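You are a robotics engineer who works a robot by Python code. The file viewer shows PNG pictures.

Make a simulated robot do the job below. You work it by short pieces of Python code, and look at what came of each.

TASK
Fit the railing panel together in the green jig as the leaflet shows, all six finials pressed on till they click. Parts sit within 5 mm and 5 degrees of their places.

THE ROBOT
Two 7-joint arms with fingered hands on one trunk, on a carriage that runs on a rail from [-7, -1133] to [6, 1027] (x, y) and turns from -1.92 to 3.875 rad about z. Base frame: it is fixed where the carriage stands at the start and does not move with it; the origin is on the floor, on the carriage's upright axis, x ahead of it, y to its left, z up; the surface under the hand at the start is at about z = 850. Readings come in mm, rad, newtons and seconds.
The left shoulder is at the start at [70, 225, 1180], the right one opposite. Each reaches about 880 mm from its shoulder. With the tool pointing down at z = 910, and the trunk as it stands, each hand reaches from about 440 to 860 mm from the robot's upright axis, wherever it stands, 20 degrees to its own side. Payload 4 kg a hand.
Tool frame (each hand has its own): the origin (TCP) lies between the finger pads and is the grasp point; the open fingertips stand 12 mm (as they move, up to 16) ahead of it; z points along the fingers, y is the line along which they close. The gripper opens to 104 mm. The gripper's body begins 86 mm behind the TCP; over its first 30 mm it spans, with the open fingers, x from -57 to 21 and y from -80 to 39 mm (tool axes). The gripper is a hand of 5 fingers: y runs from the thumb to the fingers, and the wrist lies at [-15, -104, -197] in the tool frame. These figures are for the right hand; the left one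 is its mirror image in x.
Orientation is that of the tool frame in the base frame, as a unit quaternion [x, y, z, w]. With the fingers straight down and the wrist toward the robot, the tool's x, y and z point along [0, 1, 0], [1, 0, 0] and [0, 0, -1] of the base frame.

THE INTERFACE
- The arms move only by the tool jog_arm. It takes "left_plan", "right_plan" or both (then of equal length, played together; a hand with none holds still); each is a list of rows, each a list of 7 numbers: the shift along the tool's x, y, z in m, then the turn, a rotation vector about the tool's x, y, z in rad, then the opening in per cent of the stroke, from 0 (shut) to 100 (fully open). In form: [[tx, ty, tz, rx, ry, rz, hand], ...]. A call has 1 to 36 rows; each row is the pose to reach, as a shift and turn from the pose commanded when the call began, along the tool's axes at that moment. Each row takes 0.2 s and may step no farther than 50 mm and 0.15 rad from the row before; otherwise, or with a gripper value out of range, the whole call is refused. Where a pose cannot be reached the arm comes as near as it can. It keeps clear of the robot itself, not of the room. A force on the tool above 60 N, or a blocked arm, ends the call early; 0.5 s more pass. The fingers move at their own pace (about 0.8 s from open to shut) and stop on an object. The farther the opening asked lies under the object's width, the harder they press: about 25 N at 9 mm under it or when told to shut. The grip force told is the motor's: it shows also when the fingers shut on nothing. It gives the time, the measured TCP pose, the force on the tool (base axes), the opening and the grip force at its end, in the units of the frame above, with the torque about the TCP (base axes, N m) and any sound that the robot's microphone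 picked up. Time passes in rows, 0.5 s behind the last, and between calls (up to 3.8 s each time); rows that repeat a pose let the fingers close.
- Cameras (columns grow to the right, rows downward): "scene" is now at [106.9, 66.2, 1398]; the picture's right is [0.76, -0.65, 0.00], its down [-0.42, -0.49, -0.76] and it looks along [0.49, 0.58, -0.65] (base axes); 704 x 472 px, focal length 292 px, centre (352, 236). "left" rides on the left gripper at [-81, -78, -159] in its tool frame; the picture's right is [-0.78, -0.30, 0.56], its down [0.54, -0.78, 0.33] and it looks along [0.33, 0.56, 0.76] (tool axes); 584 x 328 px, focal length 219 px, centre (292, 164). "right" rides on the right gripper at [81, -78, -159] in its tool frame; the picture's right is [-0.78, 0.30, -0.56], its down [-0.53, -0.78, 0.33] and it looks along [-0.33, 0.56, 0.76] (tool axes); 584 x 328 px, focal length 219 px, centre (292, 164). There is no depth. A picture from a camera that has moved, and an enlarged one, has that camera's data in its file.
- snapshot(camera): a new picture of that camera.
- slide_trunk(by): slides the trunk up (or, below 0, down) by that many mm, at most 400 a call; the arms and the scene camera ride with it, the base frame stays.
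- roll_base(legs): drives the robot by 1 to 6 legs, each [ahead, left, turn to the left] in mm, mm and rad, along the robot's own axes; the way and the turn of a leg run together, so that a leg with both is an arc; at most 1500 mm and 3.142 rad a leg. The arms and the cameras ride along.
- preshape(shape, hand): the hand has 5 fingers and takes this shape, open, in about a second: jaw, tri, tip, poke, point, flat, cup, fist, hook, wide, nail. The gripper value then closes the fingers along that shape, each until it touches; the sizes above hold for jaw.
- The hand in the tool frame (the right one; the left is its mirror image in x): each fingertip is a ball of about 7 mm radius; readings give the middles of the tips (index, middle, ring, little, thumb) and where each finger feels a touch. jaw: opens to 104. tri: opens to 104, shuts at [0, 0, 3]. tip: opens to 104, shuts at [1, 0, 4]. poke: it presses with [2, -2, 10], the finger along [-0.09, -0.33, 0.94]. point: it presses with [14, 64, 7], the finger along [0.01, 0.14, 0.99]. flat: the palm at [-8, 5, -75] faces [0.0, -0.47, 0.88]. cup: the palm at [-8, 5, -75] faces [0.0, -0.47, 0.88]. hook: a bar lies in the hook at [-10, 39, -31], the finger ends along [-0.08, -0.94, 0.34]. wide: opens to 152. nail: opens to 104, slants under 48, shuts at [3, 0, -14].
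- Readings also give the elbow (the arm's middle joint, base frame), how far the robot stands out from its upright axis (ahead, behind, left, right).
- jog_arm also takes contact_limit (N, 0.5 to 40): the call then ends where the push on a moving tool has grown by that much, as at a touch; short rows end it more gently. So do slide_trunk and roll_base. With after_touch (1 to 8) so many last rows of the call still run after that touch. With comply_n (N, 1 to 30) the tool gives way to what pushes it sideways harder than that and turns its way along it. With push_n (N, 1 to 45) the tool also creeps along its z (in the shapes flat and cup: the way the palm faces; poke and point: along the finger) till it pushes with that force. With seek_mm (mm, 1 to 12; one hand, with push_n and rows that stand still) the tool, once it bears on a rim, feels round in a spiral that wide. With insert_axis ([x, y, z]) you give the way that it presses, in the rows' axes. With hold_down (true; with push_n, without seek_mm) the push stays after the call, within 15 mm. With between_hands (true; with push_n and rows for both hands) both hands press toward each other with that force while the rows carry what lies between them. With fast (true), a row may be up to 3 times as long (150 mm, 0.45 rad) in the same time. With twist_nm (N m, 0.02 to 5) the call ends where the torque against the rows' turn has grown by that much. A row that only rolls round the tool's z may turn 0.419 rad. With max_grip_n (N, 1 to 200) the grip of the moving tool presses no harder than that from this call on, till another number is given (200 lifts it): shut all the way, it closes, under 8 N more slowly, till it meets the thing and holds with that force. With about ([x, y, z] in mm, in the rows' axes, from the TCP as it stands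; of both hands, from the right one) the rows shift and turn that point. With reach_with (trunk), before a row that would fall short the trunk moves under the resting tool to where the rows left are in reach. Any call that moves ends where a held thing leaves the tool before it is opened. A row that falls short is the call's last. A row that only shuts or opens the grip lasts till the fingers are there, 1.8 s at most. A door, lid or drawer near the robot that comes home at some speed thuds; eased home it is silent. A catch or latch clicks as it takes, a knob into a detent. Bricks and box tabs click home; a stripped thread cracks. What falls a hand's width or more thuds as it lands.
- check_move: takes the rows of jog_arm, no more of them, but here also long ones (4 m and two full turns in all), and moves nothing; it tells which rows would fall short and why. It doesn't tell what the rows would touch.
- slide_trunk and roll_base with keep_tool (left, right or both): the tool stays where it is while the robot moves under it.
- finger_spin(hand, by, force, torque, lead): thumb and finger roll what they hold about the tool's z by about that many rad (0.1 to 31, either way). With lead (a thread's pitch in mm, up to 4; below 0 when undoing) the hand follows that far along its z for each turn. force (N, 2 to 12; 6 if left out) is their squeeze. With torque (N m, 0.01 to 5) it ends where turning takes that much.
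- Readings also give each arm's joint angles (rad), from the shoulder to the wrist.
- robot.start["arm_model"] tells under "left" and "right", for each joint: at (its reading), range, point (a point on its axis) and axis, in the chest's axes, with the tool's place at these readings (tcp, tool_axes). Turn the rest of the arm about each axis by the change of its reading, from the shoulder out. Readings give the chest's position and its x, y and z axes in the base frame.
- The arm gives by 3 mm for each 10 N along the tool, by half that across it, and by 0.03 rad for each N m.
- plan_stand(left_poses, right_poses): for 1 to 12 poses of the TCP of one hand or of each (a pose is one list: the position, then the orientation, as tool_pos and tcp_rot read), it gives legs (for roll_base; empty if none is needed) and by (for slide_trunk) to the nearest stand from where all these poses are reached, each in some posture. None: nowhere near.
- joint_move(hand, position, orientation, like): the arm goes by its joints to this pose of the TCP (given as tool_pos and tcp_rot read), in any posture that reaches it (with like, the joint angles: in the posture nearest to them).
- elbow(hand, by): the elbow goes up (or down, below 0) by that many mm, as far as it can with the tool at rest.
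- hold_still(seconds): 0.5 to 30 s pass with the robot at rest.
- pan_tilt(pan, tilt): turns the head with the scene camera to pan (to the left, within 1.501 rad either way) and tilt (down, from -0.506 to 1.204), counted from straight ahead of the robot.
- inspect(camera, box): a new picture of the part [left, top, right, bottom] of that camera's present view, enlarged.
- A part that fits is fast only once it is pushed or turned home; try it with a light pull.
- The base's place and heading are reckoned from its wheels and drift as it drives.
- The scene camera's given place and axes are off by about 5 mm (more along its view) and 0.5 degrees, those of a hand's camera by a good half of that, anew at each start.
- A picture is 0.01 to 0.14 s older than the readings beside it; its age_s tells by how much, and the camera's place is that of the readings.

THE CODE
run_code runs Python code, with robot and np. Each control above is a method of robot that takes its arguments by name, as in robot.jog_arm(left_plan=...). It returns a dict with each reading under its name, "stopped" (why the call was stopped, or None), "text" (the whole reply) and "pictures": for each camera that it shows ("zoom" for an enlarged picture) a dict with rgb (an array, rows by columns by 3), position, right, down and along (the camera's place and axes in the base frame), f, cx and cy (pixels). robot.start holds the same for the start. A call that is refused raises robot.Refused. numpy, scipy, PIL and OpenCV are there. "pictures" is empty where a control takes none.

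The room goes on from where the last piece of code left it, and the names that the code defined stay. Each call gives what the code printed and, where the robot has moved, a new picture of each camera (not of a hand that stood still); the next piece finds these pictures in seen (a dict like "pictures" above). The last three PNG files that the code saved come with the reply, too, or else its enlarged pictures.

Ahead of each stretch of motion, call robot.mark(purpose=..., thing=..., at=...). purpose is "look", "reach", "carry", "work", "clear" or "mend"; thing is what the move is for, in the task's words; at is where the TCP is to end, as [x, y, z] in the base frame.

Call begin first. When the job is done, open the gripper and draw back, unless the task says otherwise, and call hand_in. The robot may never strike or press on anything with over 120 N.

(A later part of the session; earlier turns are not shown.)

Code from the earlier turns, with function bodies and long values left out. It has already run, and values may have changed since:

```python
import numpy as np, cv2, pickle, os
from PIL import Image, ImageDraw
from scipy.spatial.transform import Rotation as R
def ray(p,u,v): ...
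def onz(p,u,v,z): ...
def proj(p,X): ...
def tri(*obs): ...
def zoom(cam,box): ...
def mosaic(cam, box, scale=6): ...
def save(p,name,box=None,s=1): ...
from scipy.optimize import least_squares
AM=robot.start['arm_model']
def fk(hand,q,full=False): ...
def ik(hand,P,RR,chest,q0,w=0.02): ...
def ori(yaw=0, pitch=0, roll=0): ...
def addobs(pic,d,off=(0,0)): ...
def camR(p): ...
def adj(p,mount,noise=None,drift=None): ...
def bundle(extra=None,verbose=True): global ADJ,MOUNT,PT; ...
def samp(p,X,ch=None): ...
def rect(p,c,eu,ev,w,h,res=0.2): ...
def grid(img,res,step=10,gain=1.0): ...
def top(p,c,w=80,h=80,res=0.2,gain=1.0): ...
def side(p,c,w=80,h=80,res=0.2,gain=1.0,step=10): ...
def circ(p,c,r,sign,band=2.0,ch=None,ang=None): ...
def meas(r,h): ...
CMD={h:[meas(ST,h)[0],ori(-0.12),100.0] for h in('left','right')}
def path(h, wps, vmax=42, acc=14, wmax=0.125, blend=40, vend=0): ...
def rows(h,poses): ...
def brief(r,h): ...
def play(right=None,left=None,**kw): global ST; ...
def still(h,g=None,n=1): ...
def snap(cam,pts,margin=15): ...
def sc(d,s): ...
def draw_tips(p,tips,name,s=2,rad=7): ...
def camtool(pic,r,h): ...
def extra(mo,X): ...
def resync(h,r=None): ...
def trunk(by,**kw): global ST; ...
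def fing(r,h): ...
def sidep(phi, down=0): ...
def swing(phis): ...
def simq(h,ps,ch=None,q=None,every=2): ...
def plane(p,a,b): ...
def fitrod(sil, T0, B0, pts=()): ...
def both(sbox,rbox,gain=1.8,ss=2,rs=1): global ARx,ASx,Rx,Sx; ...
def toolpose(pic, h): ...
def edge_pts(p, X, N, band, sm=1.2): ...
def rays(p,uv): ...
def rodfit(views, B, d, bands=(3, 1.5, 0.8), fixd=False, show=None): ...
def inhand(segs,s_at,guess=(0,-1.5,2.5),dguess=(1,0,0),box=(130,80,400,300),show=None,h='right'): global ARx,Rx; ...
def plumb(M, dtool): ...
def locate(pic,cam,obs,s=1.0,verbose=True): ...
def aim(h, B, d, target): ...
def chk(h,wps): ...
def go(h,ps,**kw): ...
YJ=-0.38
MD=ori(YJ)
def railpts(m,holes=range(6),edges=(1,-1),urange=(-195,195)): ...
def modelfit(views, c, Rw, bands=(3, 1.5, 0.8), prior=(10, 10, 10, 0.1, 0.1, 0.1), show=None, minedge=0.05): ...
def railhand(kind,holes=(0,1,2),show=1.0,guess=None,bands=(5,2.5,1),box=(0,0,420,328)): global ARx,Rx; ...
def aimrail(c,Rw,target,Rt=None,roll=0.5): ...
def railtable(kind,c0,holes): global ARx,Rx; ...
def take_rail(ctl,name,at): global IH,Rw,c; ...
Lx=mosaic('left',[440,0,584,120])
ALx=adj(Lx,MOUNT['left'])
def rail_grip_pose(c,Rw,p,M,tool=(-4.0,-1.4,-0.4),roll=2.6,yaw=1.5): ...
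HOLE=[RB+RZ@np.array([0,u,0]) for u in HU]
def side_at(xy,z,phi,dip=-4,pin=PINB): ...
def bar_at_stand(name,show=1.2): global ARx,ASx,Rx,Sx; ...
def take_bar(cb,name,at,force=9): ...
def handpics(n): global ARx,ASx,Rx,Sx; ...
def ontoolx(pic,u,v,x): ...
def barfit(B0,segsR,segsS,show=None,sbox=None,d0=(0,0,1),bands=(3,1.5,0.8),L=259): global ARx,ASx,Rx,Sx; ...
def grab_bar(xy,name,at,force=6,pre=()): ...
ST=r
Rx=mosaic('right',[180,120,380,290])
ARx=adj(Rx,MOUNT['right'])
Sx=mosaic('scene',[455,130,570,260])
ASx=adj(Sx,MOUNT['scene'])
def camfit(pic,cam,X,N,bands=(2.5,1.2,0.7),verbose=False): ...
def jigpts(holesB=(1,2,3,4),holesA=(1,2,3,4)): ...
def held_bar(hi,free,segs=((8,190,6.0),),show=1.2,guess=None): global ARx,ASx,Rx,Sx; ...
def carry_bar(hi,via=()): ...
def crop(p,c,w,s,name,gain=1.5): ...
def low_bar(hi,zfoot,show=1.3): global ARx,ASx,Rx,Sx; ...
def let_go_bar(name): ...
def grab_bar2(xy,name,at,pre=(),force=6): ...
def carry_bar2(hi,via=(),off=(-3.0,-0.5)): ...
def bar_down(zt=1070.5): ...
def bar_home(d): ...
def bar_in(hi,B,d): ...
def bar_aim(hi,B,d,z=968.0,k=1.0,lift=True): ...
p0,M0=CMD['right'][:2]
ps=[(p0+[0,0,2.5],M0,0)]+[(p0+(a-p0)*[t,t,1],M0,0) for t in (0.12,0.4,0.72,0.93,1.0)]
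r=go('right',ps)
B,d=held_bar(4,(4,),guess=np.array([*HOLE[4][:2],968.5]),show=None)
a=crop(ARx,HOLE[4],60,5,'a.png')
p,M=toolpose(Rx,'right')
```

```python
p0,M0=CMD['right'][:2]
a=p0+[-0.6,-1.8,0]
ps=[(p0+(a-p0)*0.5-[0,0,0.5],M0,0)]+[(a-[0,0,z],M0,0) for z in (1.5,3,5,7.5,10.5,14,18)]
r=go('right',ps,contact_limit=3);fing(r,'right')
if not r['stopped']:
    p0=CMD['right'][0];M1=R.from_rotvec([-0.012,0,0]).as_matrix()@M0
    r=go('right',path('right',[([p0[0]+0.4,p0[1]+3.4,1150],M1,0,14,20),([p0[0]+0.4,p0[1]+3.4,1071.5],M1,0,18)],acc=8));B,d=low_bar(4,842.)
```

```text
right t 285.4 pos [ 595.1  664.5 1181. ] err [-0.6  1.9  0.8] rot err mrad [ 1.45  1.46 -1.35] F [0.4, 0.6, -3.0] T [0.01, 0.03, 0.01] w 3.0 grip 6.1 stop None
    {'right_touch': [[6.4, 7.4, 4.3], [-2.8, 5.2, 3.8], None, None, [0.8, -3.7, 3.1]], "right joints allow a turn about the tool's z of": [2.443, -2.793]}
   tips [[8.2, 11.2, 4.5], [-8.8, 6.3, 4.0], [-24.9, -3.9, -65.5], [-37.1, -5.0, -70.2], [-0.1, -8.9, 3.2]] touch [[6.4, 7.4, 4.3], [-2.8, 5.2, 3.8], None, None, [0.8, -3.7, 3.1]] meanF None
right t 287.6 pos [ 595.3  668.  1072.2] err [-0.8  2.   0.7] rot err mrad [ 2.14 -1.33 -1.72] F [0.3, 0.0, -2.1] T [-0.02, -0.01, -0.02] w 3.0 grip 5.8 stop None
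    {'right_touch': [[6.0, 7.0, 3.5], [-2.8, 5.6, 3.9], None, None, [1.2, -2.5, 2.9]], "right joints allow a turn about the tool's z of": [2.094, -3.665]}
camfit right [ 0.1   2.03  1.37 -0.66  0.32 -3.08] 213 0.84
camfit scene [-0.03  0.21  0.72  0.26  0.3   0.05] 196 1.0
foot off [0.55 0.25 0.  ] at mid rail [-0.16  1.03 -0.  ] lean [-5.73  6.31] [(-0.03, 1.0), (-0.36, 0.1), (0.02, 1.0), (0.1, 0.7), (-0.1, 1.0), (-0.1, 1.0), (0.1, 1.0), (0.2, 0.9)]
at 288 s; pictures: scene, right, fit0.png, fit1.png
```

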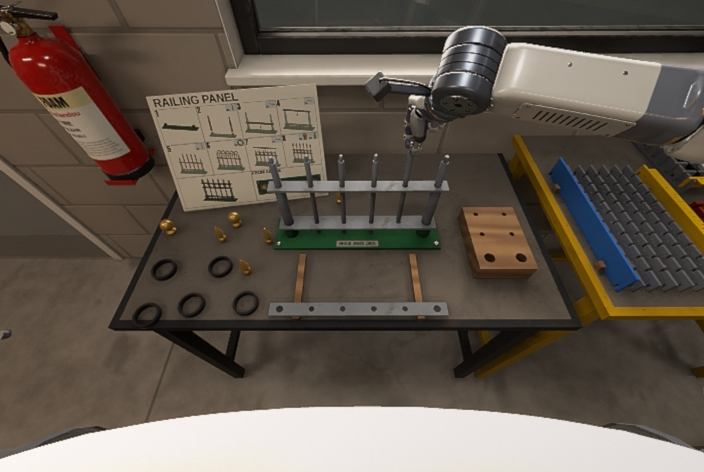

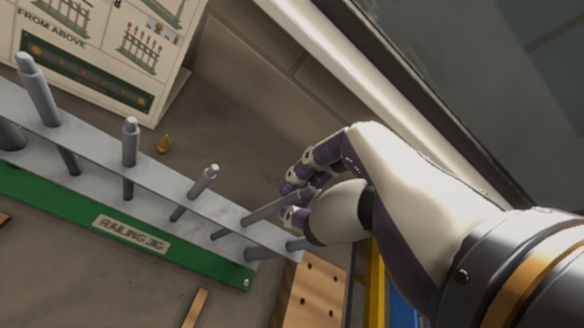

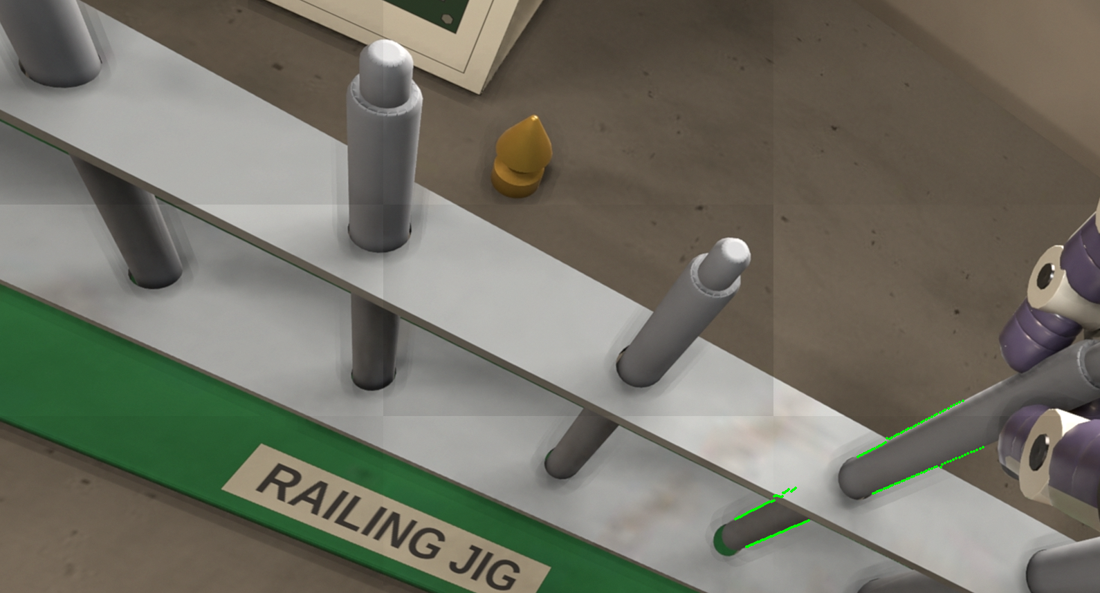

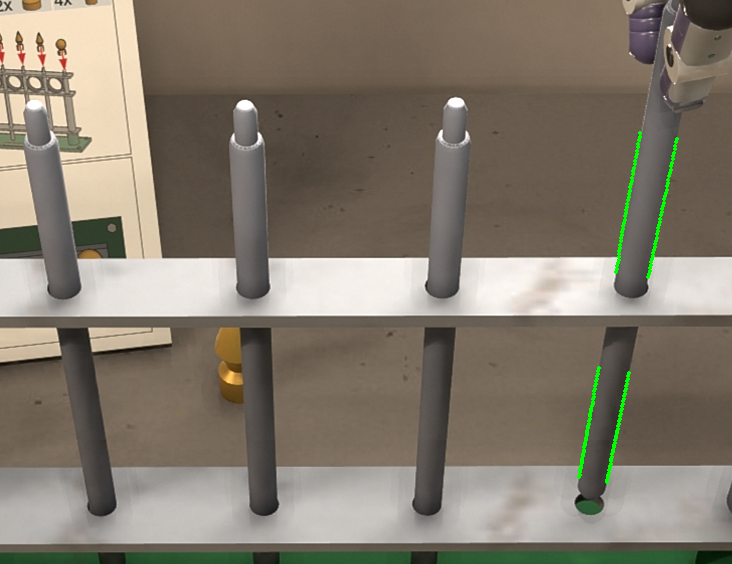

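```python
p0,M0=CMD['right'][:2]
a=p0-np.r_[d[:2]*85,0]
r=go('right',[(a-[0,0,z],M0,0) for z in (2,5,8,11,15,20,25,30,35,40,45,49,52,54,56,58)],contact_limit=3);fing(r,'right')
S=snap('scene',[HOLE[5]+[0,0,90],HOLE[4]-[0,0,180],HOLE[2]],25);save(S,'a.png')
```

```text
right t 291.3 pos [ 595.2  666.1 1018.8] err [-1.39  0.64  5.3 ] rot err mrad [ 2.14 -1.33 -1.72] F [0.0, 0.1, -0.8] T [-0.04, -0.05, -0.03] w 3.0 grip 5.7 stop stopped in row 16 (right hand): the force on the tool changed by as much as was asked; the commanded pose now lies on the row's line, as far along as the tool got
    {'right_touch': [[5.8, 6.9, 3.8], [-3.0, 4.5, 4.9], None, None, [1.6, -1.7, 2.9]], "right joints allow a turn about the tool's z of": [2.094, -3.665], 'stopped in row 16 (right hand)': "the force on the tool changed by as much as was asked; the commanded pose now lies on the row's line, as far along as the tool got"}
   tips [[8.2, 11.2, 4.5], [-8.8, 6.3, 4.0], [-24.9, -3.9, -65.5], [-37.1, -5.0, -70.2], [-0.1, -8.9, 3.2]] touch [[5.8, 6.9, 3.8], [-3.0, 4.5, 4.9], None, None, [1.6, -1.7, 2.9]] meanF None
at 291 s; pictures: scene, right, a.png
```

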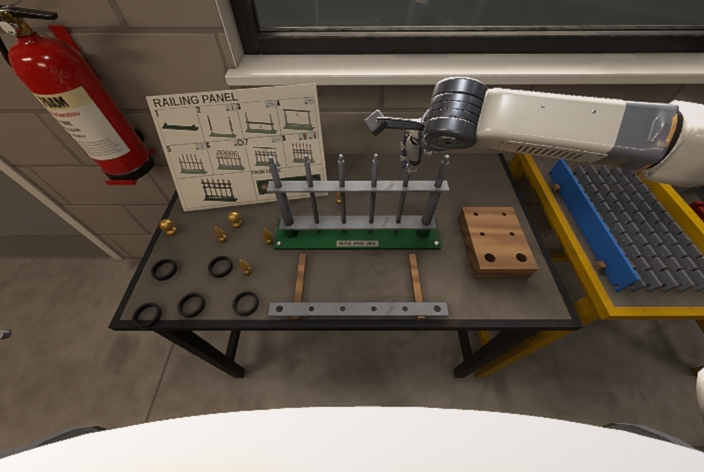

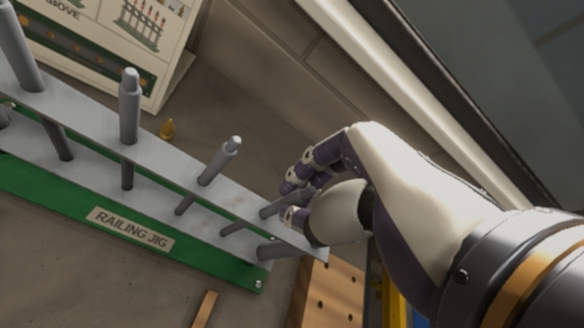

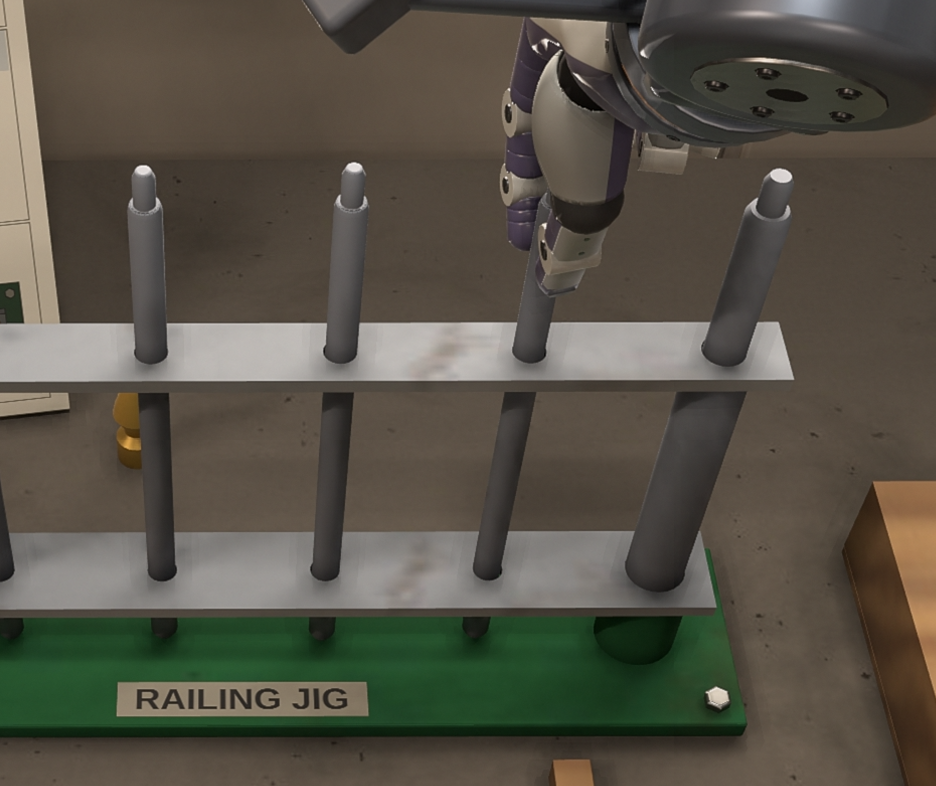

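```python
RG=[np.array(v+(793.,)) for v in [(491.5,1259),(499.5,1119),(397.5,1160),(400.5,1035),(373.5,1254)]]
S=snap('scene',RG+[PT['f3']],22);save(S,'a.png')
L=snap('left',RG,30);save(L,'b.png')
print(S['rgb'].shape,L['rgb'].shape)
print(MOUNT)
```

```text
(588, 858, 3) (924, 1212, 3)
{'scene': array([ 0.07,  4.07,  5.75,  0.  , -0.  ,  0.01]), 'left': array([ 2.5 , -1.77, -5.04,  0.  ,  0.  ,  0.  ]), 'right': array([-1.8 ,  0.29, -0.54,  0.  , -0.01,  0.  ])}
at 291 s; pictures: a.png, b.png
```

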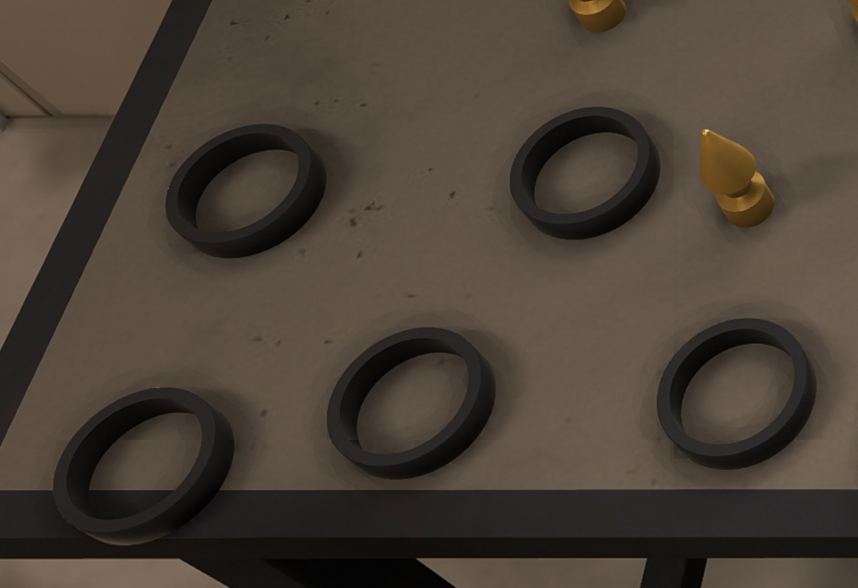

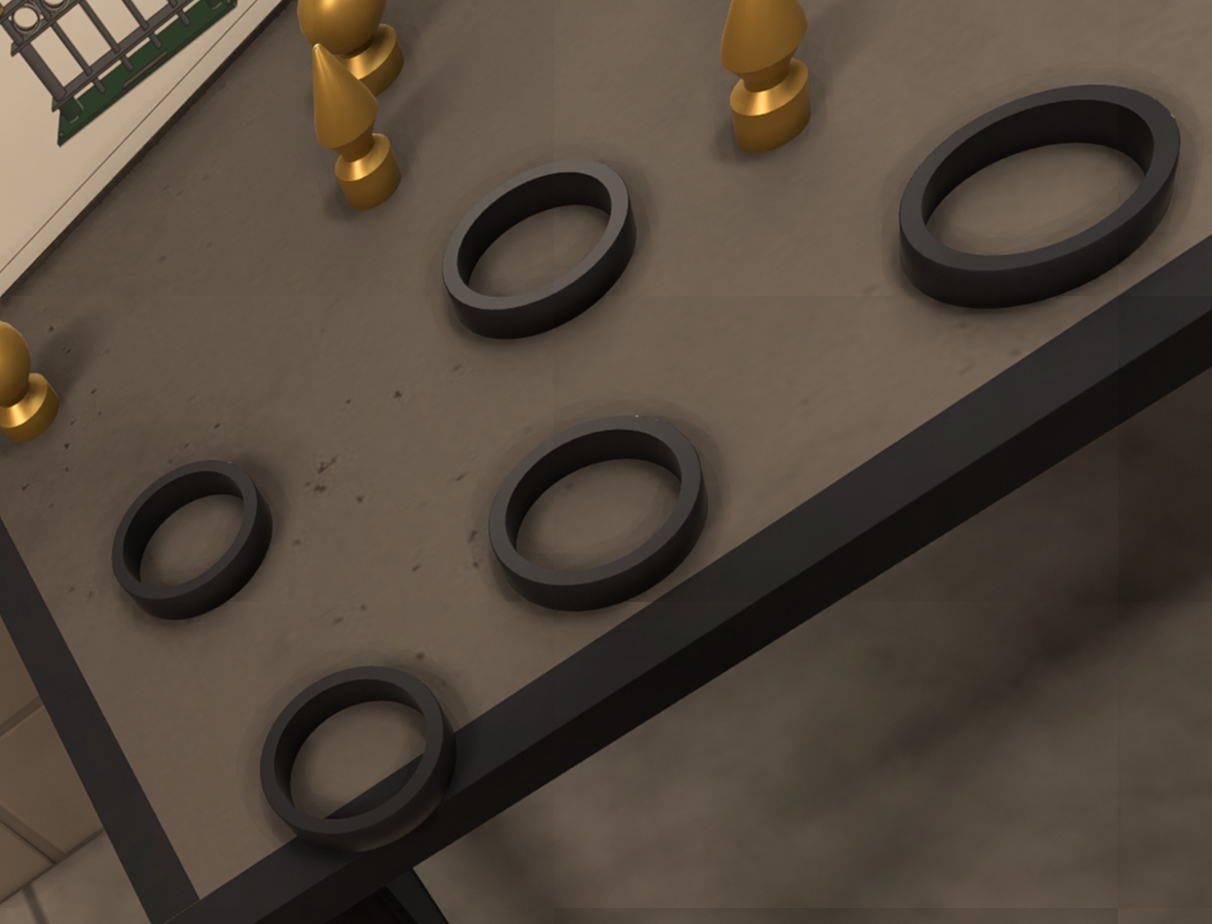

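```python
def ring_sil(cam,c,Rw,Ro,Ri,h,n=90):
    # silhouette points of a ring (axis = local z, centre c); gives (which radius, which face, angle)
    o=Rw.T@(np.array(cam)-c);th=np.linspace(0,2*np.pi,n,endpoint=False);out=[]
    for ir,(rad,sg) in enumerate(((Ro,1),(Ri,-1))):
        for sz in (1,-1):
            for t in th:
                u=np.array([np.cos(t),np.sin(t),0]);X=u*rad+[0,0,sz*h/2];v=o-X;v/=np.linalg.norm(v)
                a=sg*u@v;b=sz*v[2]
                if a*b>=0 or abs(a)<0.08: continue
                if ir==1:
                    s=(-2*sz*h/2)/v[2];Y=X+v*s   # line of sight where it meets the other face's plane
                    if np.hypot(*Y[:2])>Ri-1: continue
                out.append((ir,sz,t))
    return np.array(out)
def ringfit(views,c,Rw,dims=(28.15,23.65,14.),free=(0,1),bands=(4,2,1),show=None,skip=None,name='fit'):
    # params: 0-2 shift, 3-4 tilt about local x,y (x100), 5-7 dims
    c0=np.array(c,float);R0=Rw.copy();x=np.zeros(8);free=list(free)
    def un(x): return c0+x[:3],R0@R.from_rotvec([x[3]/28,x[4]/28,0]).as_matrix(),np.array(dims)+x[5:]
    def pts(x,K,dt=0):
        c,Rw,dm=un(x);u=np.stack([np.cos(K[:,2]+dt),np.sin(K[:,2]+dt),0*K[:,2]],1)
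        return c+(u*np.where(K[:,0]==0,dm[0],dm[1])[:,None]+np.outer(K[:,1],[0,0,dm[2]/2]))@Rw.T
    for band in bands:
        E=[];c,Rw,dm=un(x)
        for p in views:
            K=ring_sil(p['position'],c,Rw,*dm);X=pts(x,K)
            if skip is not None: k=~skip(p,X);K=K[k];X=X[k]
            T=pts(x,K,0.01)-X;N=np.cross(T,X-p['position']);N/=np.linalg.norm(N,axis=1)[:,None]
            q,ok,m=edge_pts(p,X,N,band);ok&=m>0.03;K=K[ok];w=rays(p,q[ok]);E.append((p,K,N[ok],w,q[ok]))
        def f(z):
            y=x.copy();y[free]=z;e=[]
            for p,K,N,w,q in E:
                X=pts(y,K)-p['position'];e.append(((X-w*(X*w).sum(1)[:,None])*N).sum(1))
            return np.r_[np.concatenate(e),z*0.01]
        s=least_squares(f,x[free],loss='cauchy',f_scale=max(0.2,band/5));x[free]=s.x
    k=0;info=[]
    for p,K,N,w,q in E: e=s.fun[k:k+len(K)];k+=len(K);info.append((len(K),round(float((np.abs(e)<0.35).mean()),2)))
    if show:
        for i,(p,K,N,w,q) in enumerate(E):
            im=Image.fromarray(np.clip(p['rgb']*show,0,255).astype(np.uint8));dr=ImageDraw.Draw(im);uv=proj(p,pts(x,K))
            for u,v in uv: dr.ellipse([u-1.5,v-1.5,u+1.5,v+1.5],fill=(255,0,0))
            lo=np.maximum(uv.min(0)-170,0);hi=np.minimum(uv.max(0)+170,im.size);im.crop((*lo.astype(int),*hi.astype(int))).save(name+'%d.png'%i)
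    return (*un(x),info)
AS=adj(S,MOUNT['scene']);AL=adj(L,MOUNT['left']);RC=[]
for g in RG:
    c0=np.array([g[0],g[1],786.5])
    cs,_,dm,info=ringfit([AS],c0,np.eye(3),free=(0,1,5,6,7));print('scene',cs,dm,info)
    cl,_,dm,info=ringfit([AL],cs,np.eye(3),free=(0,1,5,6,7));print('left ',cl,dm,info)
    cb,_,dm,info=ringfit([AS,AL],cs,np.eye(3),free=(0,1,2,5,6,7),bands=(3,1.5),show=1.6);print('both ',cb,dm,info);RC.append(cs)
```

```text
scene [ 492.08 1258.04  786.5 ] [28.27 23.26 13.13] [(154, 1.0)]
left  [ 489.68 1258.8   786.5 ] [28.11 23.31  8.29] [(143, 0.71)]
both  [ 492.72 1258.69  785.8 ] [28.34 23.35 13.27] [(154, 0.97), (151, 0.89)]
scene [ 499.4  1118.43  786.5 ] [28.26 23.31 13.07] [(154, 1.0)]
left  [ 497.56 1119.61  786.5 ] [28.11 23.37  8.8 ] [(146, 0.73)]
both  [ 499.61 1118.54  786.43] [28.24 23.33 13.19] [(154, 1.0), (152, 0.68)]
scene [ 398.06 1159.44  786.5 ] [28.31 23.28 12.95] [(154, 1.0)]
left  [ 395.65 1160.6   786.5 ] [28.1  23.31  6.85] [(141, 0.72)]
both  [ 398.28 1159.66  786.18] [28.4  23.37 13.14] [(154, 1.0), (154, 0.91)]
scene [ 400.88 1034.47  786.5 ] [28.31 23.33 12.95] [(153, 1.0)]
left  [ 399.22 1035.94  786.5 ] [28.22 23.28  8.05] [(141, 0.72)]
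both  [ 400.9  1034.42  786.69] [28.28 23.43 13.42] [(152, 1.0), (153, 0.98)]
scene [ 373.78 1252.92  786.5 ] [28.34 23.26 13.07] [(153, 0.96)]
left  [ 373.47 1253.57  786.5 ] [28.47 23.36 13.06] [(154, 0.94)]
both  [ 374.09 1253.57  785.62] [28.44 23.37 13.09] [(154, 0.95), (154, 0.91)]
at 291 s; pictures: fit0.png, fit1.png
```

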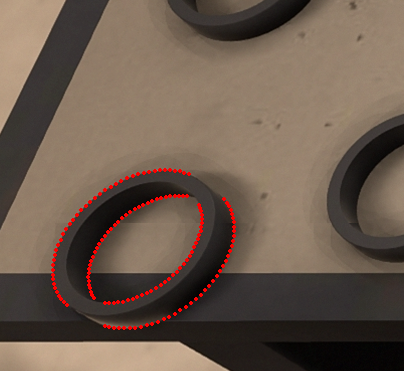

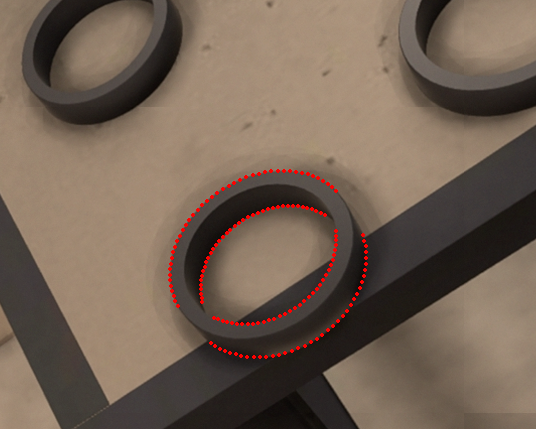

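```python
RC=[np.array(v+(786.,)) for v in [(374.0,1253.4),(398.2,1159.6),(400.9,1034.4),(492.5,1258.5),(499.6,1118.5)]]
RY=[0,0,-35,0,-50];RD_=(28.3,23.3,13.)
GAP=[np.r_[(HOLE[i][:2]+HOLE[i+1][:2])/2,965.8+28.3] for i in range(5)]
GAP[0][1]-=1.0;GAP[4][1]+=1.0
print(np.array(GAP))
MF=ori(YJ,90)
def ring_pose(i):
    M=ori(RY[i]);return np.r_[(RC[i]+M[:,1]*26.3)[:2],791.0],M
print(ST['chest position'],ST['left_joint angles'],AM['left']['range'])
for i,gi in zip(range(5),(0,1,2,3,4)):
    g,M=ring_pose(i);G=GAP[gi]+[-4,0,26.3]
    W=[(g+[0,0,40],M),(g,M),(g+[0,0,60],M),(G+[-55,0,8],MF),(G,MF)]
    chk('left',W)
g,M=ring_pose(0)
for gi in (0,4):
    G=GAP[gi]+[-4,0,26.3]
    ps=path('left',[(g+[0,0,60],M),(g,M),(g+[0,0,60],M),(G+[-55,0,8],MF),(G,MF)])
    simq('left',ps,every=4)
```

```text
[[601.94 912.72 994.1 ]
 [601.47 842.58 994.1 ]
 [601.   772.45 994.1 ]
 [600.53 702.32 994.1 ]
 [600.06 632.18 994.1 ]]
[3.8, 787.3, 1236.8] [-0.689, 0.466, 1.347, 2.182, 1.333, -1.599, -0.473] [[-1.15192, 2.96706], [-0.40143, 2.56563], [-2.56563, 2.56563], [0.03491, 2.51327], [-2.86234, 2.86234], [-2.00713, 2.00713], [-3.00197, 3.00197]]
every row is in reach
left hand would fall short: row 4 (row 4: the arm would meet the robot's body; short by 110.0 mm and 0.454 rad; another posture of the arm reaches the last pose; with reach_with the robot looks for a place from which the rows are in reach)
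left hand would fall short: row 4 (row 4: the arm would meet the robot's body; short by 99.0 mm and 0.506 rad; another posture of the arm reaches the last pose; with reach_with the robot looks for a place from which the rows are in reach)
left hand would fall short: row 4 (row 4: the arm would meet the robot's body; short by 178.0 mm and 0.489 rad; another posture of the arm reaches the last pose; with reach_with the robot looks for a place from which the rows are in reach)
left hand would fall short: row 4 (row 4: the arm would meet the robot's body; short by 175.0 mm and 0.628 rad; the last pose is in reach with the trunk moved by -50.0 mm; with reach_with the robot looks for a place from which the rows are in reach)
4 [ 301. 1294.  919.] [-0.54  0.49  0.97  2.17  1.06 -1.44 -0.34] 0.0 elbow [ -67. 1188.  981.] wrist [ 197. 1309. 1116.]
8 [ 398. 1254.  838.] [-0.31  0.48  0.56  1.99  0.76 -1.27 -0.26] 0.0 elbow [  -1. 1177.  948.] wrist [ 294. 1269. 1035.]
12 [ 402. 1250.  843.] [-0.31  0.47  0.56  2.    0.76 -1.27 -0.25] 0.0 elbow [   0. 1176.  947.] wrist [ 294. 1265. 1039.]
16 [ 437. 1165.  897.] [-0.35  0.22  0.51  2.24  0.67 -0.98 -0.29] 0.0 elbow [ -24. 1097.  922.] wrist [ 263. 1181. 1037.]
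20 [ 483. 1057.  953.] [-0.41 -0.    0.22  2.27  0.62 -0.37 -0.5 ] 0.0 elbow [ -43. 1016.  917.] wrist [ 263. 1073.  993.]
24 [ 528.  949. 1009.] [-0.27  0.05 -0.19  2.02  0.5   0.35 -0.56] 0.0 elbow [   3. 1027.  904.] wrist [316. 965. 939.]
28 [ 589.  913. 1022.] [-0.02  0.03 -0.28  1.73  0.44  0.58 -0.52] 0.0 elbow [  85. 1018.  896.] wrist [392. 929. 917.]
29 [ 598.  913. 1020.] [ 0.    0.03 -0.28  1.7   0.44  0.58 -0.52] 0.0 elbow [  93. 1018.  897.] wrist [401. 929. 916.]
4 [ 299. 1295.  920.] [-0.55  0.49  0.98  2.17  1.06 -1.44 -0.34] 0.0 elbow [ -69. 1187.  982.] wrist [ 195. 1310. 1118.]
8 [ 397. 1255.  841.] [-0.31  0.48  0.57  2.    0.77 -1.28 -0.26] 0.0 elbow [  -2. 1179.  949.] wrist [ 293. 1270. 1039.]
12 [ 401. 1251.  838.] [-0.31  0.47  0.56  1.99  0.75 -1.27 -0.26] 0.0 elbow [   0. 1176.  947.] wrist [ 295. 1266. 1035.]
16 [ 426. 1141.  883.] [-0.34  0.22  0.43  2.28  0.54 -1.11 -0.18] 0.0 elbow [ -20. 1096.  920.] wrist [ 270. 1156. 1043.]
20 [461. 986. 927.] [-0.43 -0.19  0.05  2.37  0.14 -0.63 -0.29] 0.0 elbow [-47. 951. 924.] wrist [ 256. 1002. 1016.]
24 [496. 831. 972.] [-0.45 -0.38 -0.32  2.08  0.98  0.07 -1.46] 0.4 elbow [-45. 880. 946.] wrist [273. 848. 974.]
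28 [ 531.  678. 1015.] [-0.03 -0.29 -0.71  1.53  0.69  0.76 -1.16] 0.0 elbow [ 81. 904. 914.] wrist [323. 695. 935.]
32 [ 587.  632. 1022.] [ 0.25 -0.38 -0.71  1.13  0.64  0.97 -1.02] 0.0 elbow [165. 876. 939.] wrist [390. 648. 917.]
33 [ 596.  632. 1020.] [ 0.27 -0.38 -0.7   1.1   0.64  0.97 -1.  ] 0.0 elbow [173. 874. 942.] wrist [399. 648. 916.]
at 291 s; pictures: scene
```

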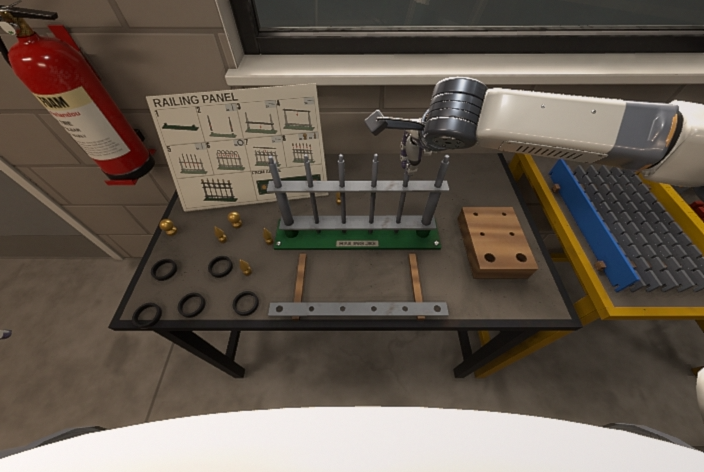

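```python
def chk2(h,W,full=False):
    c=robot.check_move(**{h+'_plan':rows(h,[(np.array(w[0],float),w[1],50) for w in W])});t=c['text'].split('\n')[0];return t if full else t[:210]
g,M=ring_pose(0)
for gi in range(5):
    G=GAP[gi]+[-4,0,26.3]
    W=[(g+[0,0,40],M),(g,M),(g+[0,0,60],M),([545,1020,1000],ori(0,70)),([560,940,1028],MF),(G+[-37,0,8],MF),(G,MF)]
    print(gi,chk2('left',W))
print(robot.plan_stand(left_poses=[[*(GAP[4]+[-45,0,30]).tolist(),*R.from_matrix(MF).as_quat().tolist()],[*ring_pose(3)[0].tolist(),*R.from_matrix(ring_pose(3)[1]).as_quat().tolist()]])['text'])
print([k for k in ST.keys()]);print(ST['text'])
```

```text
0 every row is in reach
1 every row is in reach
2 every row is in reach
3 left hand would fall short: row 6 (row 6: the arm would meet the robot's body; short by 23.0 mm and 0.0 rad; another posture of the arm reaches the last pose; with reach_with the robot looks for a place from wh
4 left hand would fall short: row 6 (row 6: the arm would meet the robot's body; short by 55.0 mm and 0.0 rad; the last pose is in reach with the trunk moved by -50.0 mm; with reach_with the robot looks for a pla
legs: [[0.0, 0.0, -0.262]]
by: 0.0
['stopped', 'text', 'time_s', 'left_tool_pos', 'left_tcp_rot', 'left_contact_force', 'left_wrist_torque', 'left_grip_width', 'left_grasp_force', 'left_shape', 'left_fingertips', 'left_joint angles', 'left_elbow', 'right_tool_pos', 'right_tcp_rot', 'right_contact_force', 'right_wrist_torque', 'right_grip_width', 'right_grasp_force', 'right_shape', 'right_fingertips', 'right_touch', 'right_joint angles', 'right_elbow', "right joints allow a turn about the tool's z of", 'trunk travel left (down, up)', 'robot x, y, heading', 'stands out', 'chest position', 'chest axes', 'head pan, tilt', 'stopped in row 16 (right hand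)', 'pictures']
time_s: 291.3
left_tool_pos: [213.5, 1329.9, 977.9]
left_tcp_rot: [0.708, 0.706, 0.0, 0.0]
left_contact_force: [-0.2, 0.2, 0.2]
left_wrist_torque: [0.0, 0.03, 0.0]
left_grip_width: 103.6
left_grasp_force: 0.0
left_shape: jaw
left_fingertips: [[-5.6, 58.2, 2.6], [11.6, 58.9, 3.9], [28.3, 60.6, -0.6], [43.8, 56.5, -19.4], [0.3, -59.0, 1.5]]
left_joint angles: [-0.689, 0.466, 1.347, 2.182, 1.333, -1.599, -0.473]
left_elbow: [-113.0, 1183.1, 1005.8]
right_tool_pos: [595.2, 666.1, 1018.8]
right_tcp_rot: [0.71, 0.704, 0.024, 0.022]
right_contact_force: [0.0, 0.1, -0.8]
right_wrist_torque: [-0.04, -0.05, -0.03]
right_grip_width: 3.0
right_grasp_force: 5.7
right_shape: tri
right_fingertips: [[8.2, 11.2, 4.5], [-8.8, 6.3, 4.0], [-24.9, -3.9, -65.5], [-37.1, -5.0, -70.2], [-0.1, -8.9, 3.2]]
right_touch: [[5.8, 6.9, 3.8], [-3.0, 4.5, 4.9], -, -, [1.6, -1.7, 2.9]]
right_joint angles: [1.564, 0.693, -1.646, 1.904, 0.85, -1.285, 1.351]
right_elbow: [348.7, 361.3, 1232.1]
right joints allow a turn about the tool's z of: [2.094, -3.665]
trunk travel left (down, up): [-732.0, 208.0]
robot x, y, heading: [3.5, 789.5, -0.005]
stands out: [638.0, 228.0, 608.0, 2141.0]
chest position: [3.8, 787.3, 1236.8]
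chest axes: [[1.0, -0.0014, -0.0002], [0.0014, 1.0, 0.0], [0.0002, 0.0, 1.0]]
head pan, tilt: [-0.002, 0.949]
stopped in row 16 (right hand): the force on the tool changed by as much as was asked; the commanded pose now lies on the row's line, as far along as the tool got
at 291 s; pictures: scene
```

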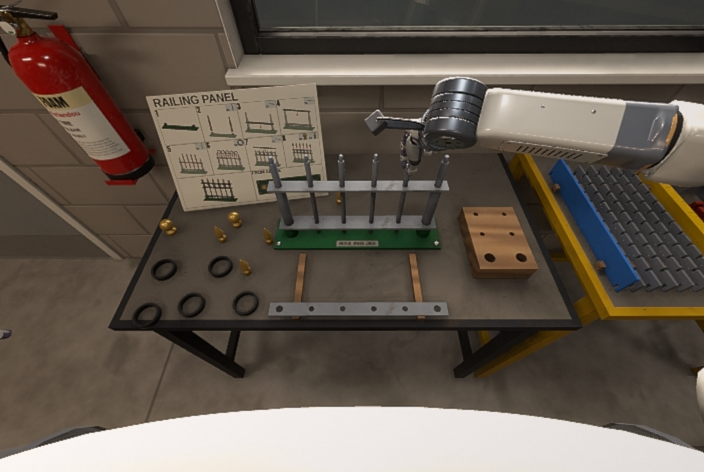

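```python
pre=let_go_bar('bar 4')
g,M=ring_pose(0)
robot.mark(purpose='reach',thing='ring 1',at=g.tolist())
r=robot.preshape(shape='tri',hand='left');ST=r;brief(r,'left')
pr=path('right',pre+[([520,560,1095],MD,26),([430,420,1060],MD,26)])
pl=path('left',[([350,1275,900],M,30),(g+[0,0,28],M,24,20)])
print(len(pr),len(pl),chk2('right',[(w[0],w[1]) for w in pr]))
r=play(right=pr,left=pl);fing(r,'left')
def ring_table(i,show=1.6):
    global Lx,ALx
    p,M=meas(ST,'left')
    Lx=snap('left',[RC[i],p],45);ALx=adj(Lx,MOUNT['left']);p,M=toolpose(Lx,'left')
    c,_,_,info=ringfit([ALx],RC[i],np.eye(3),RD_,free=(0,1,2),bands=(3,1.5,0.8),show=show)
    print('ring',c,'vs',RC[i],'tool',M.T@(c-p),info);return c
c=ring_table(0)
im=Image.fromarray(np.clip(Lx['rgb']*1.5,0,255).astype(np.uint8));dr=ImageDraw.Draw(im);p,M_=toolpose(Lx,'left')
for t in r['left_fingertips']:
    X=p+M_@np.array(t);u,v=proj(ALx,X[None])[0];rr=7*ALx['f']/np.linalg.norm(X-ALx['position']);dr.ellipse([u-rr,v-rr,u+rr,v+rr],outline=(0,255,0))
im.save('a.png')
```

```text
right t 292.9 pos [ 595.1  666.  1018.9] err [-0.1 -0.1  0.1] rot err mrad [1.42 1.41 0.05] F [-0.1, -0.9, 0.1] T [0.0, -0.01, 0.0] w 27.5 grip 0.0 stop None
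    {'right_mean force': [-0.07, -0.05, -0.38], "right joints allow a turn about the tool's z of": [2.094, -3.665]}
left t 293.8 pos [ 213.3 1330.   978.1] err [-1.7  0.   0.1] rot err mrad [ 0.    0.   -2.83] F [0.8, -0.7, -0.5] T [-0.03, -0.01, -0.04] w 102.1 grip 0.1 stop None
13 12 every row is in reach
right t 296.9 pos [ 431.4  420.1 1061.3] err [1.4 0.1 1.3] rot err mrad [-2.83  0.01  0.97] F [-0.1, -0.7, 0.7] T [-0.01, 0.01, 0.0] w 27.6 grip 0.1 stop None
    {"right joints allow a turn about the tool's z of": [2.094, -3.665]}
left t 296.9 pos [ 398.3 1253.5  819.7] err [-2.   0.1  0.7] rot err mrad [ 0.    0.   -2.83] F [-0.3, 0.0, 0.7] T [-0.01, 0.0, 0.02] w 25.1 grip 0.2 stop None
    {"left joints allow a turn about the tool's z of": [3.316, -4.538]}
   tips [[-9.2, 18.9, 4.2], [8.4, 19.0, 3.4], [25.3, -6.4, -56.2], [35.8, -7.8, -61.8], [0.6, -21.1, 2.9]] touch None meanF None
ring [ 372.93 1253.87  788.35] vs [ 374.  1253.4  786. ] tool [ -1.01 -27.31  30.41] [(144, 0.89)]
at 297 s; pictures: scene, right, left, fit0.png, a.png
```

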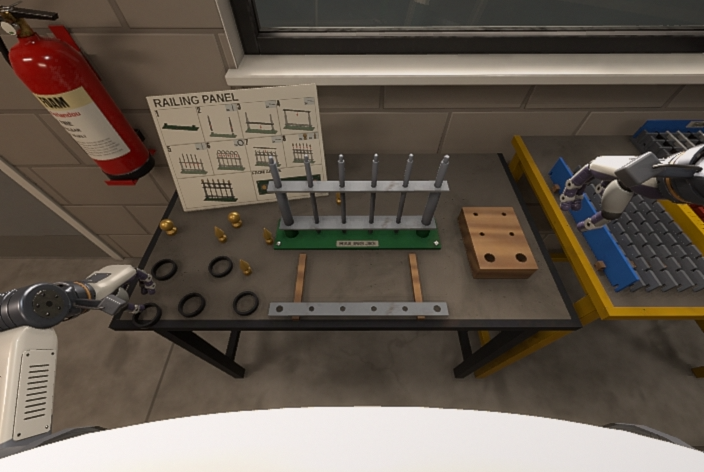

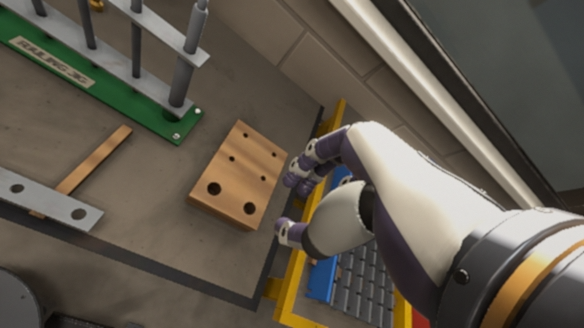

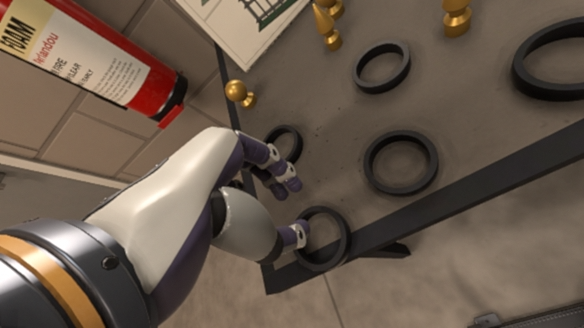

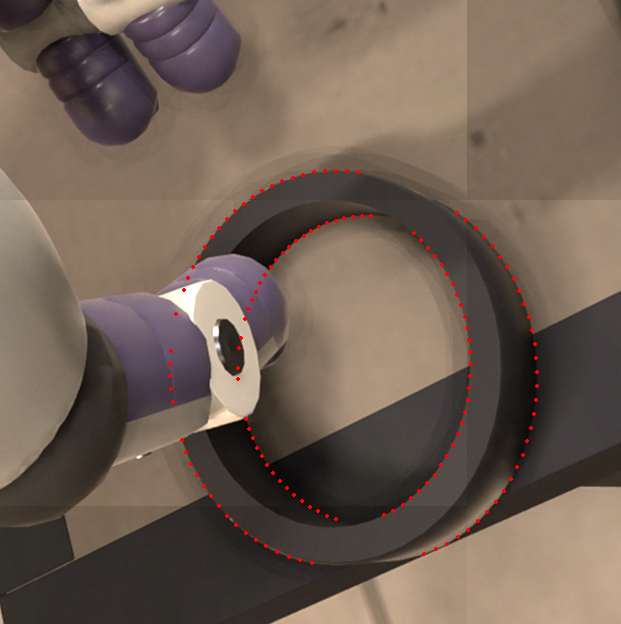

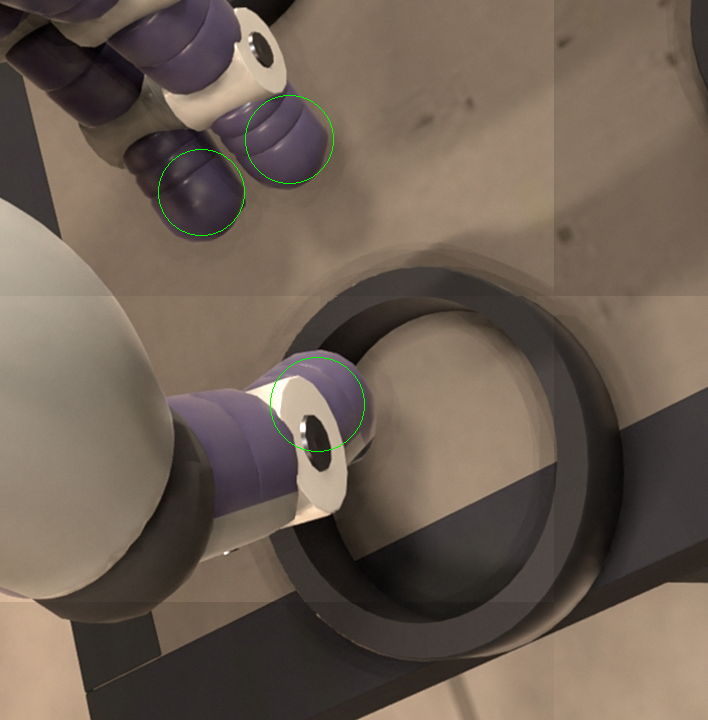

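```python
p0,M=CMD['left'][:2]
g=p0+[0,-0.7,-27.0]
r=go('left',path('left',[(g,M,22,5)],acc=4),contact_limit=3)
r=play(left=still('left',0,2),max_grip_n=8);fing(r,'left')
Lx=snap('left',[RC[0],g],45);save(Lx,'a.png')
```

```text
left t 298.5 pos [ 399.  1252.4  793.1] err [-1.3 -0.3  1.1] rot err mrad [ 0.    0.   -2.83] F [-0.4, -0.3, 0.9] T [0.02, -0.02, 0.0] w 22.6 grip 0.0 stop None
    {"left joints allow a turn about the tool's z of": [3.316, -4.363]}
left t 300.1 pos [ 399.  1252.2  792.9] err [-1.3 -0.5  0.9] rot err mrad [ 0.    0.   -2.83] F [0.7, -0.3, 0.8] T [0.0, -0.02, -0.01] w 1.0 grip 7.6 stop None
    {'left_mean force': [0.12, 0.0, 0.31], 'left_touch': [[-6.0, 0.2, 4.3], [6.8, -0.4, 3.5], None, None, [-0.3, -4.5, 3.0]], "left joints allow a turn about the tool's z of": [3.316, -4.363]}
   tips [[-8.5, 4.8, 4.1], [8.5, 5.1, 2.8], [25.2, -6.7, -59.5], [35.9, -8.4, -66.6], [0.7, -10.4, 3.5]] touch [[-6.0, 0.2, 4.3], [6.8, -0.4, 3.5], None, None, [-0.3, -4.5, 3.0]] meanF [0.12, 0.0, 0.31]
at 300 s; pictures: scene, left, a.png
```

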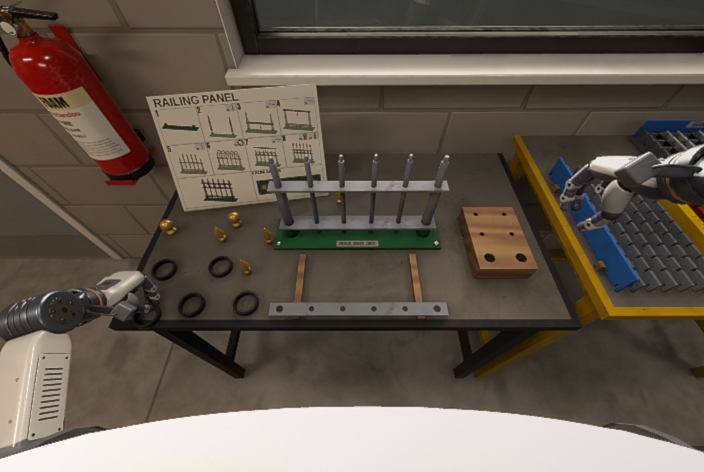

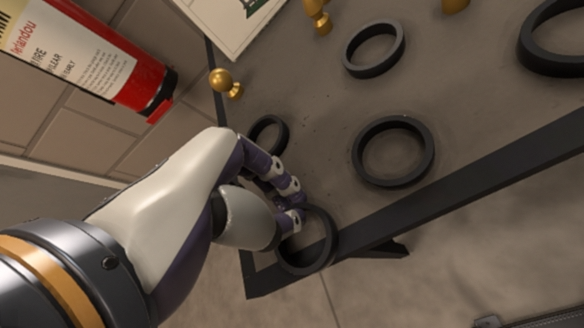

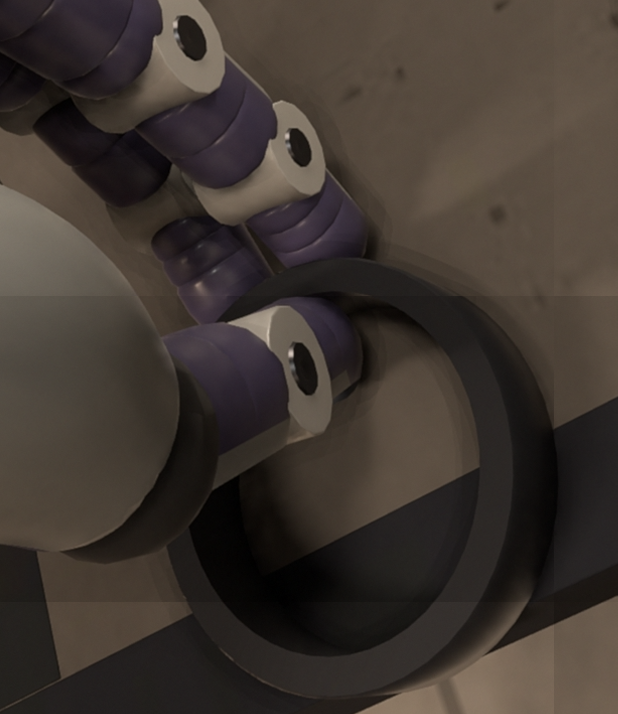

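```python
def ring_hand(guess=None,show=1.6,extra=()):
    # pose of the held ring in the left tool frame
    global Lx,ALx
    p,M=meas(ST,'left');cg=np.array([0,-27.5,4.5]) if guess is None else guess[0];Rg=np.eye(3) if guess is None else guess[1]
    Lx=snap('left',[p+M@cg],52);ALx=adj(Lx,MOUNT['left']);p,M=toolpose(Lx,'left')
    def skip(pic,X):
        Y=(X-p)@M;return (Y[:,1]>-12)|((Y[:,0]>-6)&(Y[:,1]>-44)) if pic is ALx else (Y[:,1]>-14)
    c,Rw,_,info=ringfit([ALx]+list(extra),p+M@cg,M@Rg,RD_,free=(0,1,2,3,4),bands=(4,2,1,0.7),show=show,skip=skip)
    ct=M.T@(c-p);Rt=M.T@Rw;print('ring in tool',ct,'axis in tool (deg)',np.degrees(Rt[:2,2]),info);return ct,Rt
G=GAP[0]+[-4,0,27.5]
robot.mark(purpose='carry',thing='ring 1',at=G.tolist())
p0,M=CMD['left'][:2]
r=go('left',path('left',[(p0+[2,0,25],M,0,10)],acc=6));fing(r,'left')
IR=ring_hand()
```

```text
left t 301.4 pos [ 400.2 1253.7  817.7] err [-2.1  1.   0.7] rot err mrad [ 0.   -2.83 -2.83] F [0.5, -0.6, -1.1] T [0.03, 0.0, 0.01] w 0.2 grip 7.8 stop None
    {'left_touch': [[-7.8, -0.4, 3.8], [7.0, 0.4, 4.6], None, None, [-1.1, -5.3, 2.6]], "left joints allow a turn about the tool's z of": [3.316, -4.363]}
   tips [[-8.4, 4.1, 4.8], [9.0, 4.3, 3.1], [24.8, -4.5, -64.9], [37.7, -6.3, -70.9], [0.7, -10.4, 3.5]] touch [[-7.8, -0.4, 3.8], [7.0, 0.4, 4.6], None, None, [-1.1, -5.3, 2.6]] meanF None
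ring in tool [  0.83 -28.9    5.12] axis in tool (deg) [0.57 4.62] [(75, 1.0)]
at 301 s; pictures: scene, left, fit0.png
```

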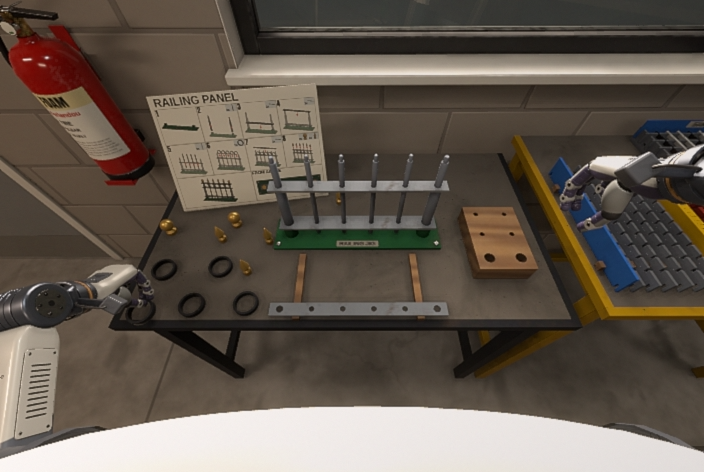

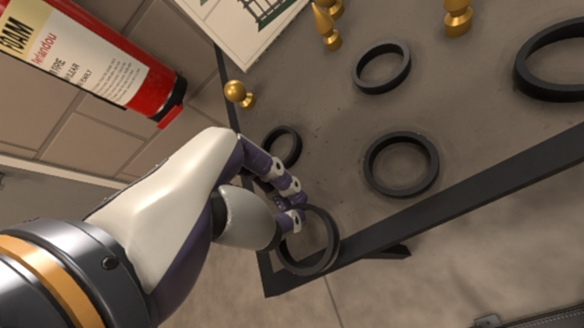

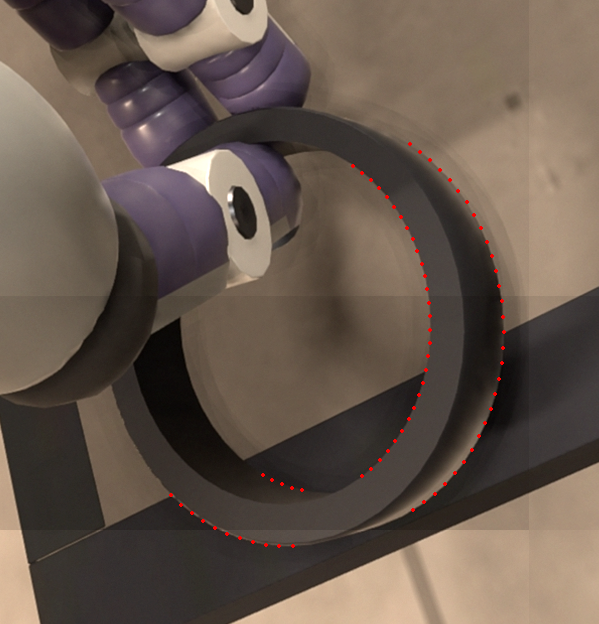

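```python
def ring_hover(gi,IR,via,dx=-22):
    tp=GAP[gi]+[dx,0,4.0]-MF@np.array([IR[0][0],IR[0][1],4.0])
    p0,M0=CMD['left'][:2]
    W=list(via)+[(tp+[-14,24,2],MF,0),(tp,MF,0,15)]
    r=go('left',path('left',W,vmax=38,acc=10,wmax=0.115));fing(r,'left');return r
p0=CMD['left'][0]
r=ring_hover(0,IR,[([415,1235,880],ori(0,10),0),([520,1040,1005],ori(0,72),0)])
def ring_world(gi,IR,show=1.6):
    global Sx,ASx
    p,M=meas(ST,'left');c=p+M@IR[0]
    Sx=snap('scene',[HOLE[0]+[0,0,80],HOLE[5]+[0,0,80],HOLE[0]-[0,0,130],HOLE[5]-[0,0,130],c],22)
    X,N=jigpts((),());ASx=camfit(Sx,'scene',X,N,verbose=True)
    IR=ring_hand(guess=(IR[0],np.eye(3)),show=show)
    p,M=toolpose(Lx,'left');c=p+M@IR[0];Rw=M@IR[1];print('by hand cam: off',c-GAP[gi],'yaw,tilt',np.degrees([Rw[1,2],Rw[2,2]]))
    return IR,c,Rw
IR,c,Rw=ring_world(0,IR)
save(Sx,'a.png')
```

```text
left t 305.8 pos [ 573.   910.1 1027.4] err [-2.93 -1.82  0.4 ] rot err mrad [ 0.01  2.   -7.37] F [-0.1, 0.4, -1.7] T [0.02, -0.02, 0.03] w 0.5 grip 7.9 stop None
    {'left_touch': [[-7.0, 0.2, 3.7], [6.2, 0.5, 3.4], None, None, [-0.8, -4.3, 2.8]], "left joints allow a turn about the tool's z of": [4.712, -0.524]}
   tips [[-8.4, 4.1, 4.8], [8.6, 5.2, 4.3], [25.3, -3.8, -64.7], [37.7, -6.3, -70.9], [-0.8, -10.1, 3.7]] touch [[-7.0, 0.2, 3.7], [6.2, 0.5, 3.4], None, None, [-0.8, -4.3, 2.8]] meanF None
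camfit scene [-0.04  0.    0.68 -0.33  0.37 -0.58] 175 1.0
ring in tool [  0.27 -29.13   2.93] axis in tool (deg) [ 0.92 -2.09] [(72, 0.93)]
by hand cam: off [-24.12  -1.77   3.59] yaw,tilt [ 0.23 -2.1 ]
at 306 s; pictures: scene, left, fit0.png, a.png
```

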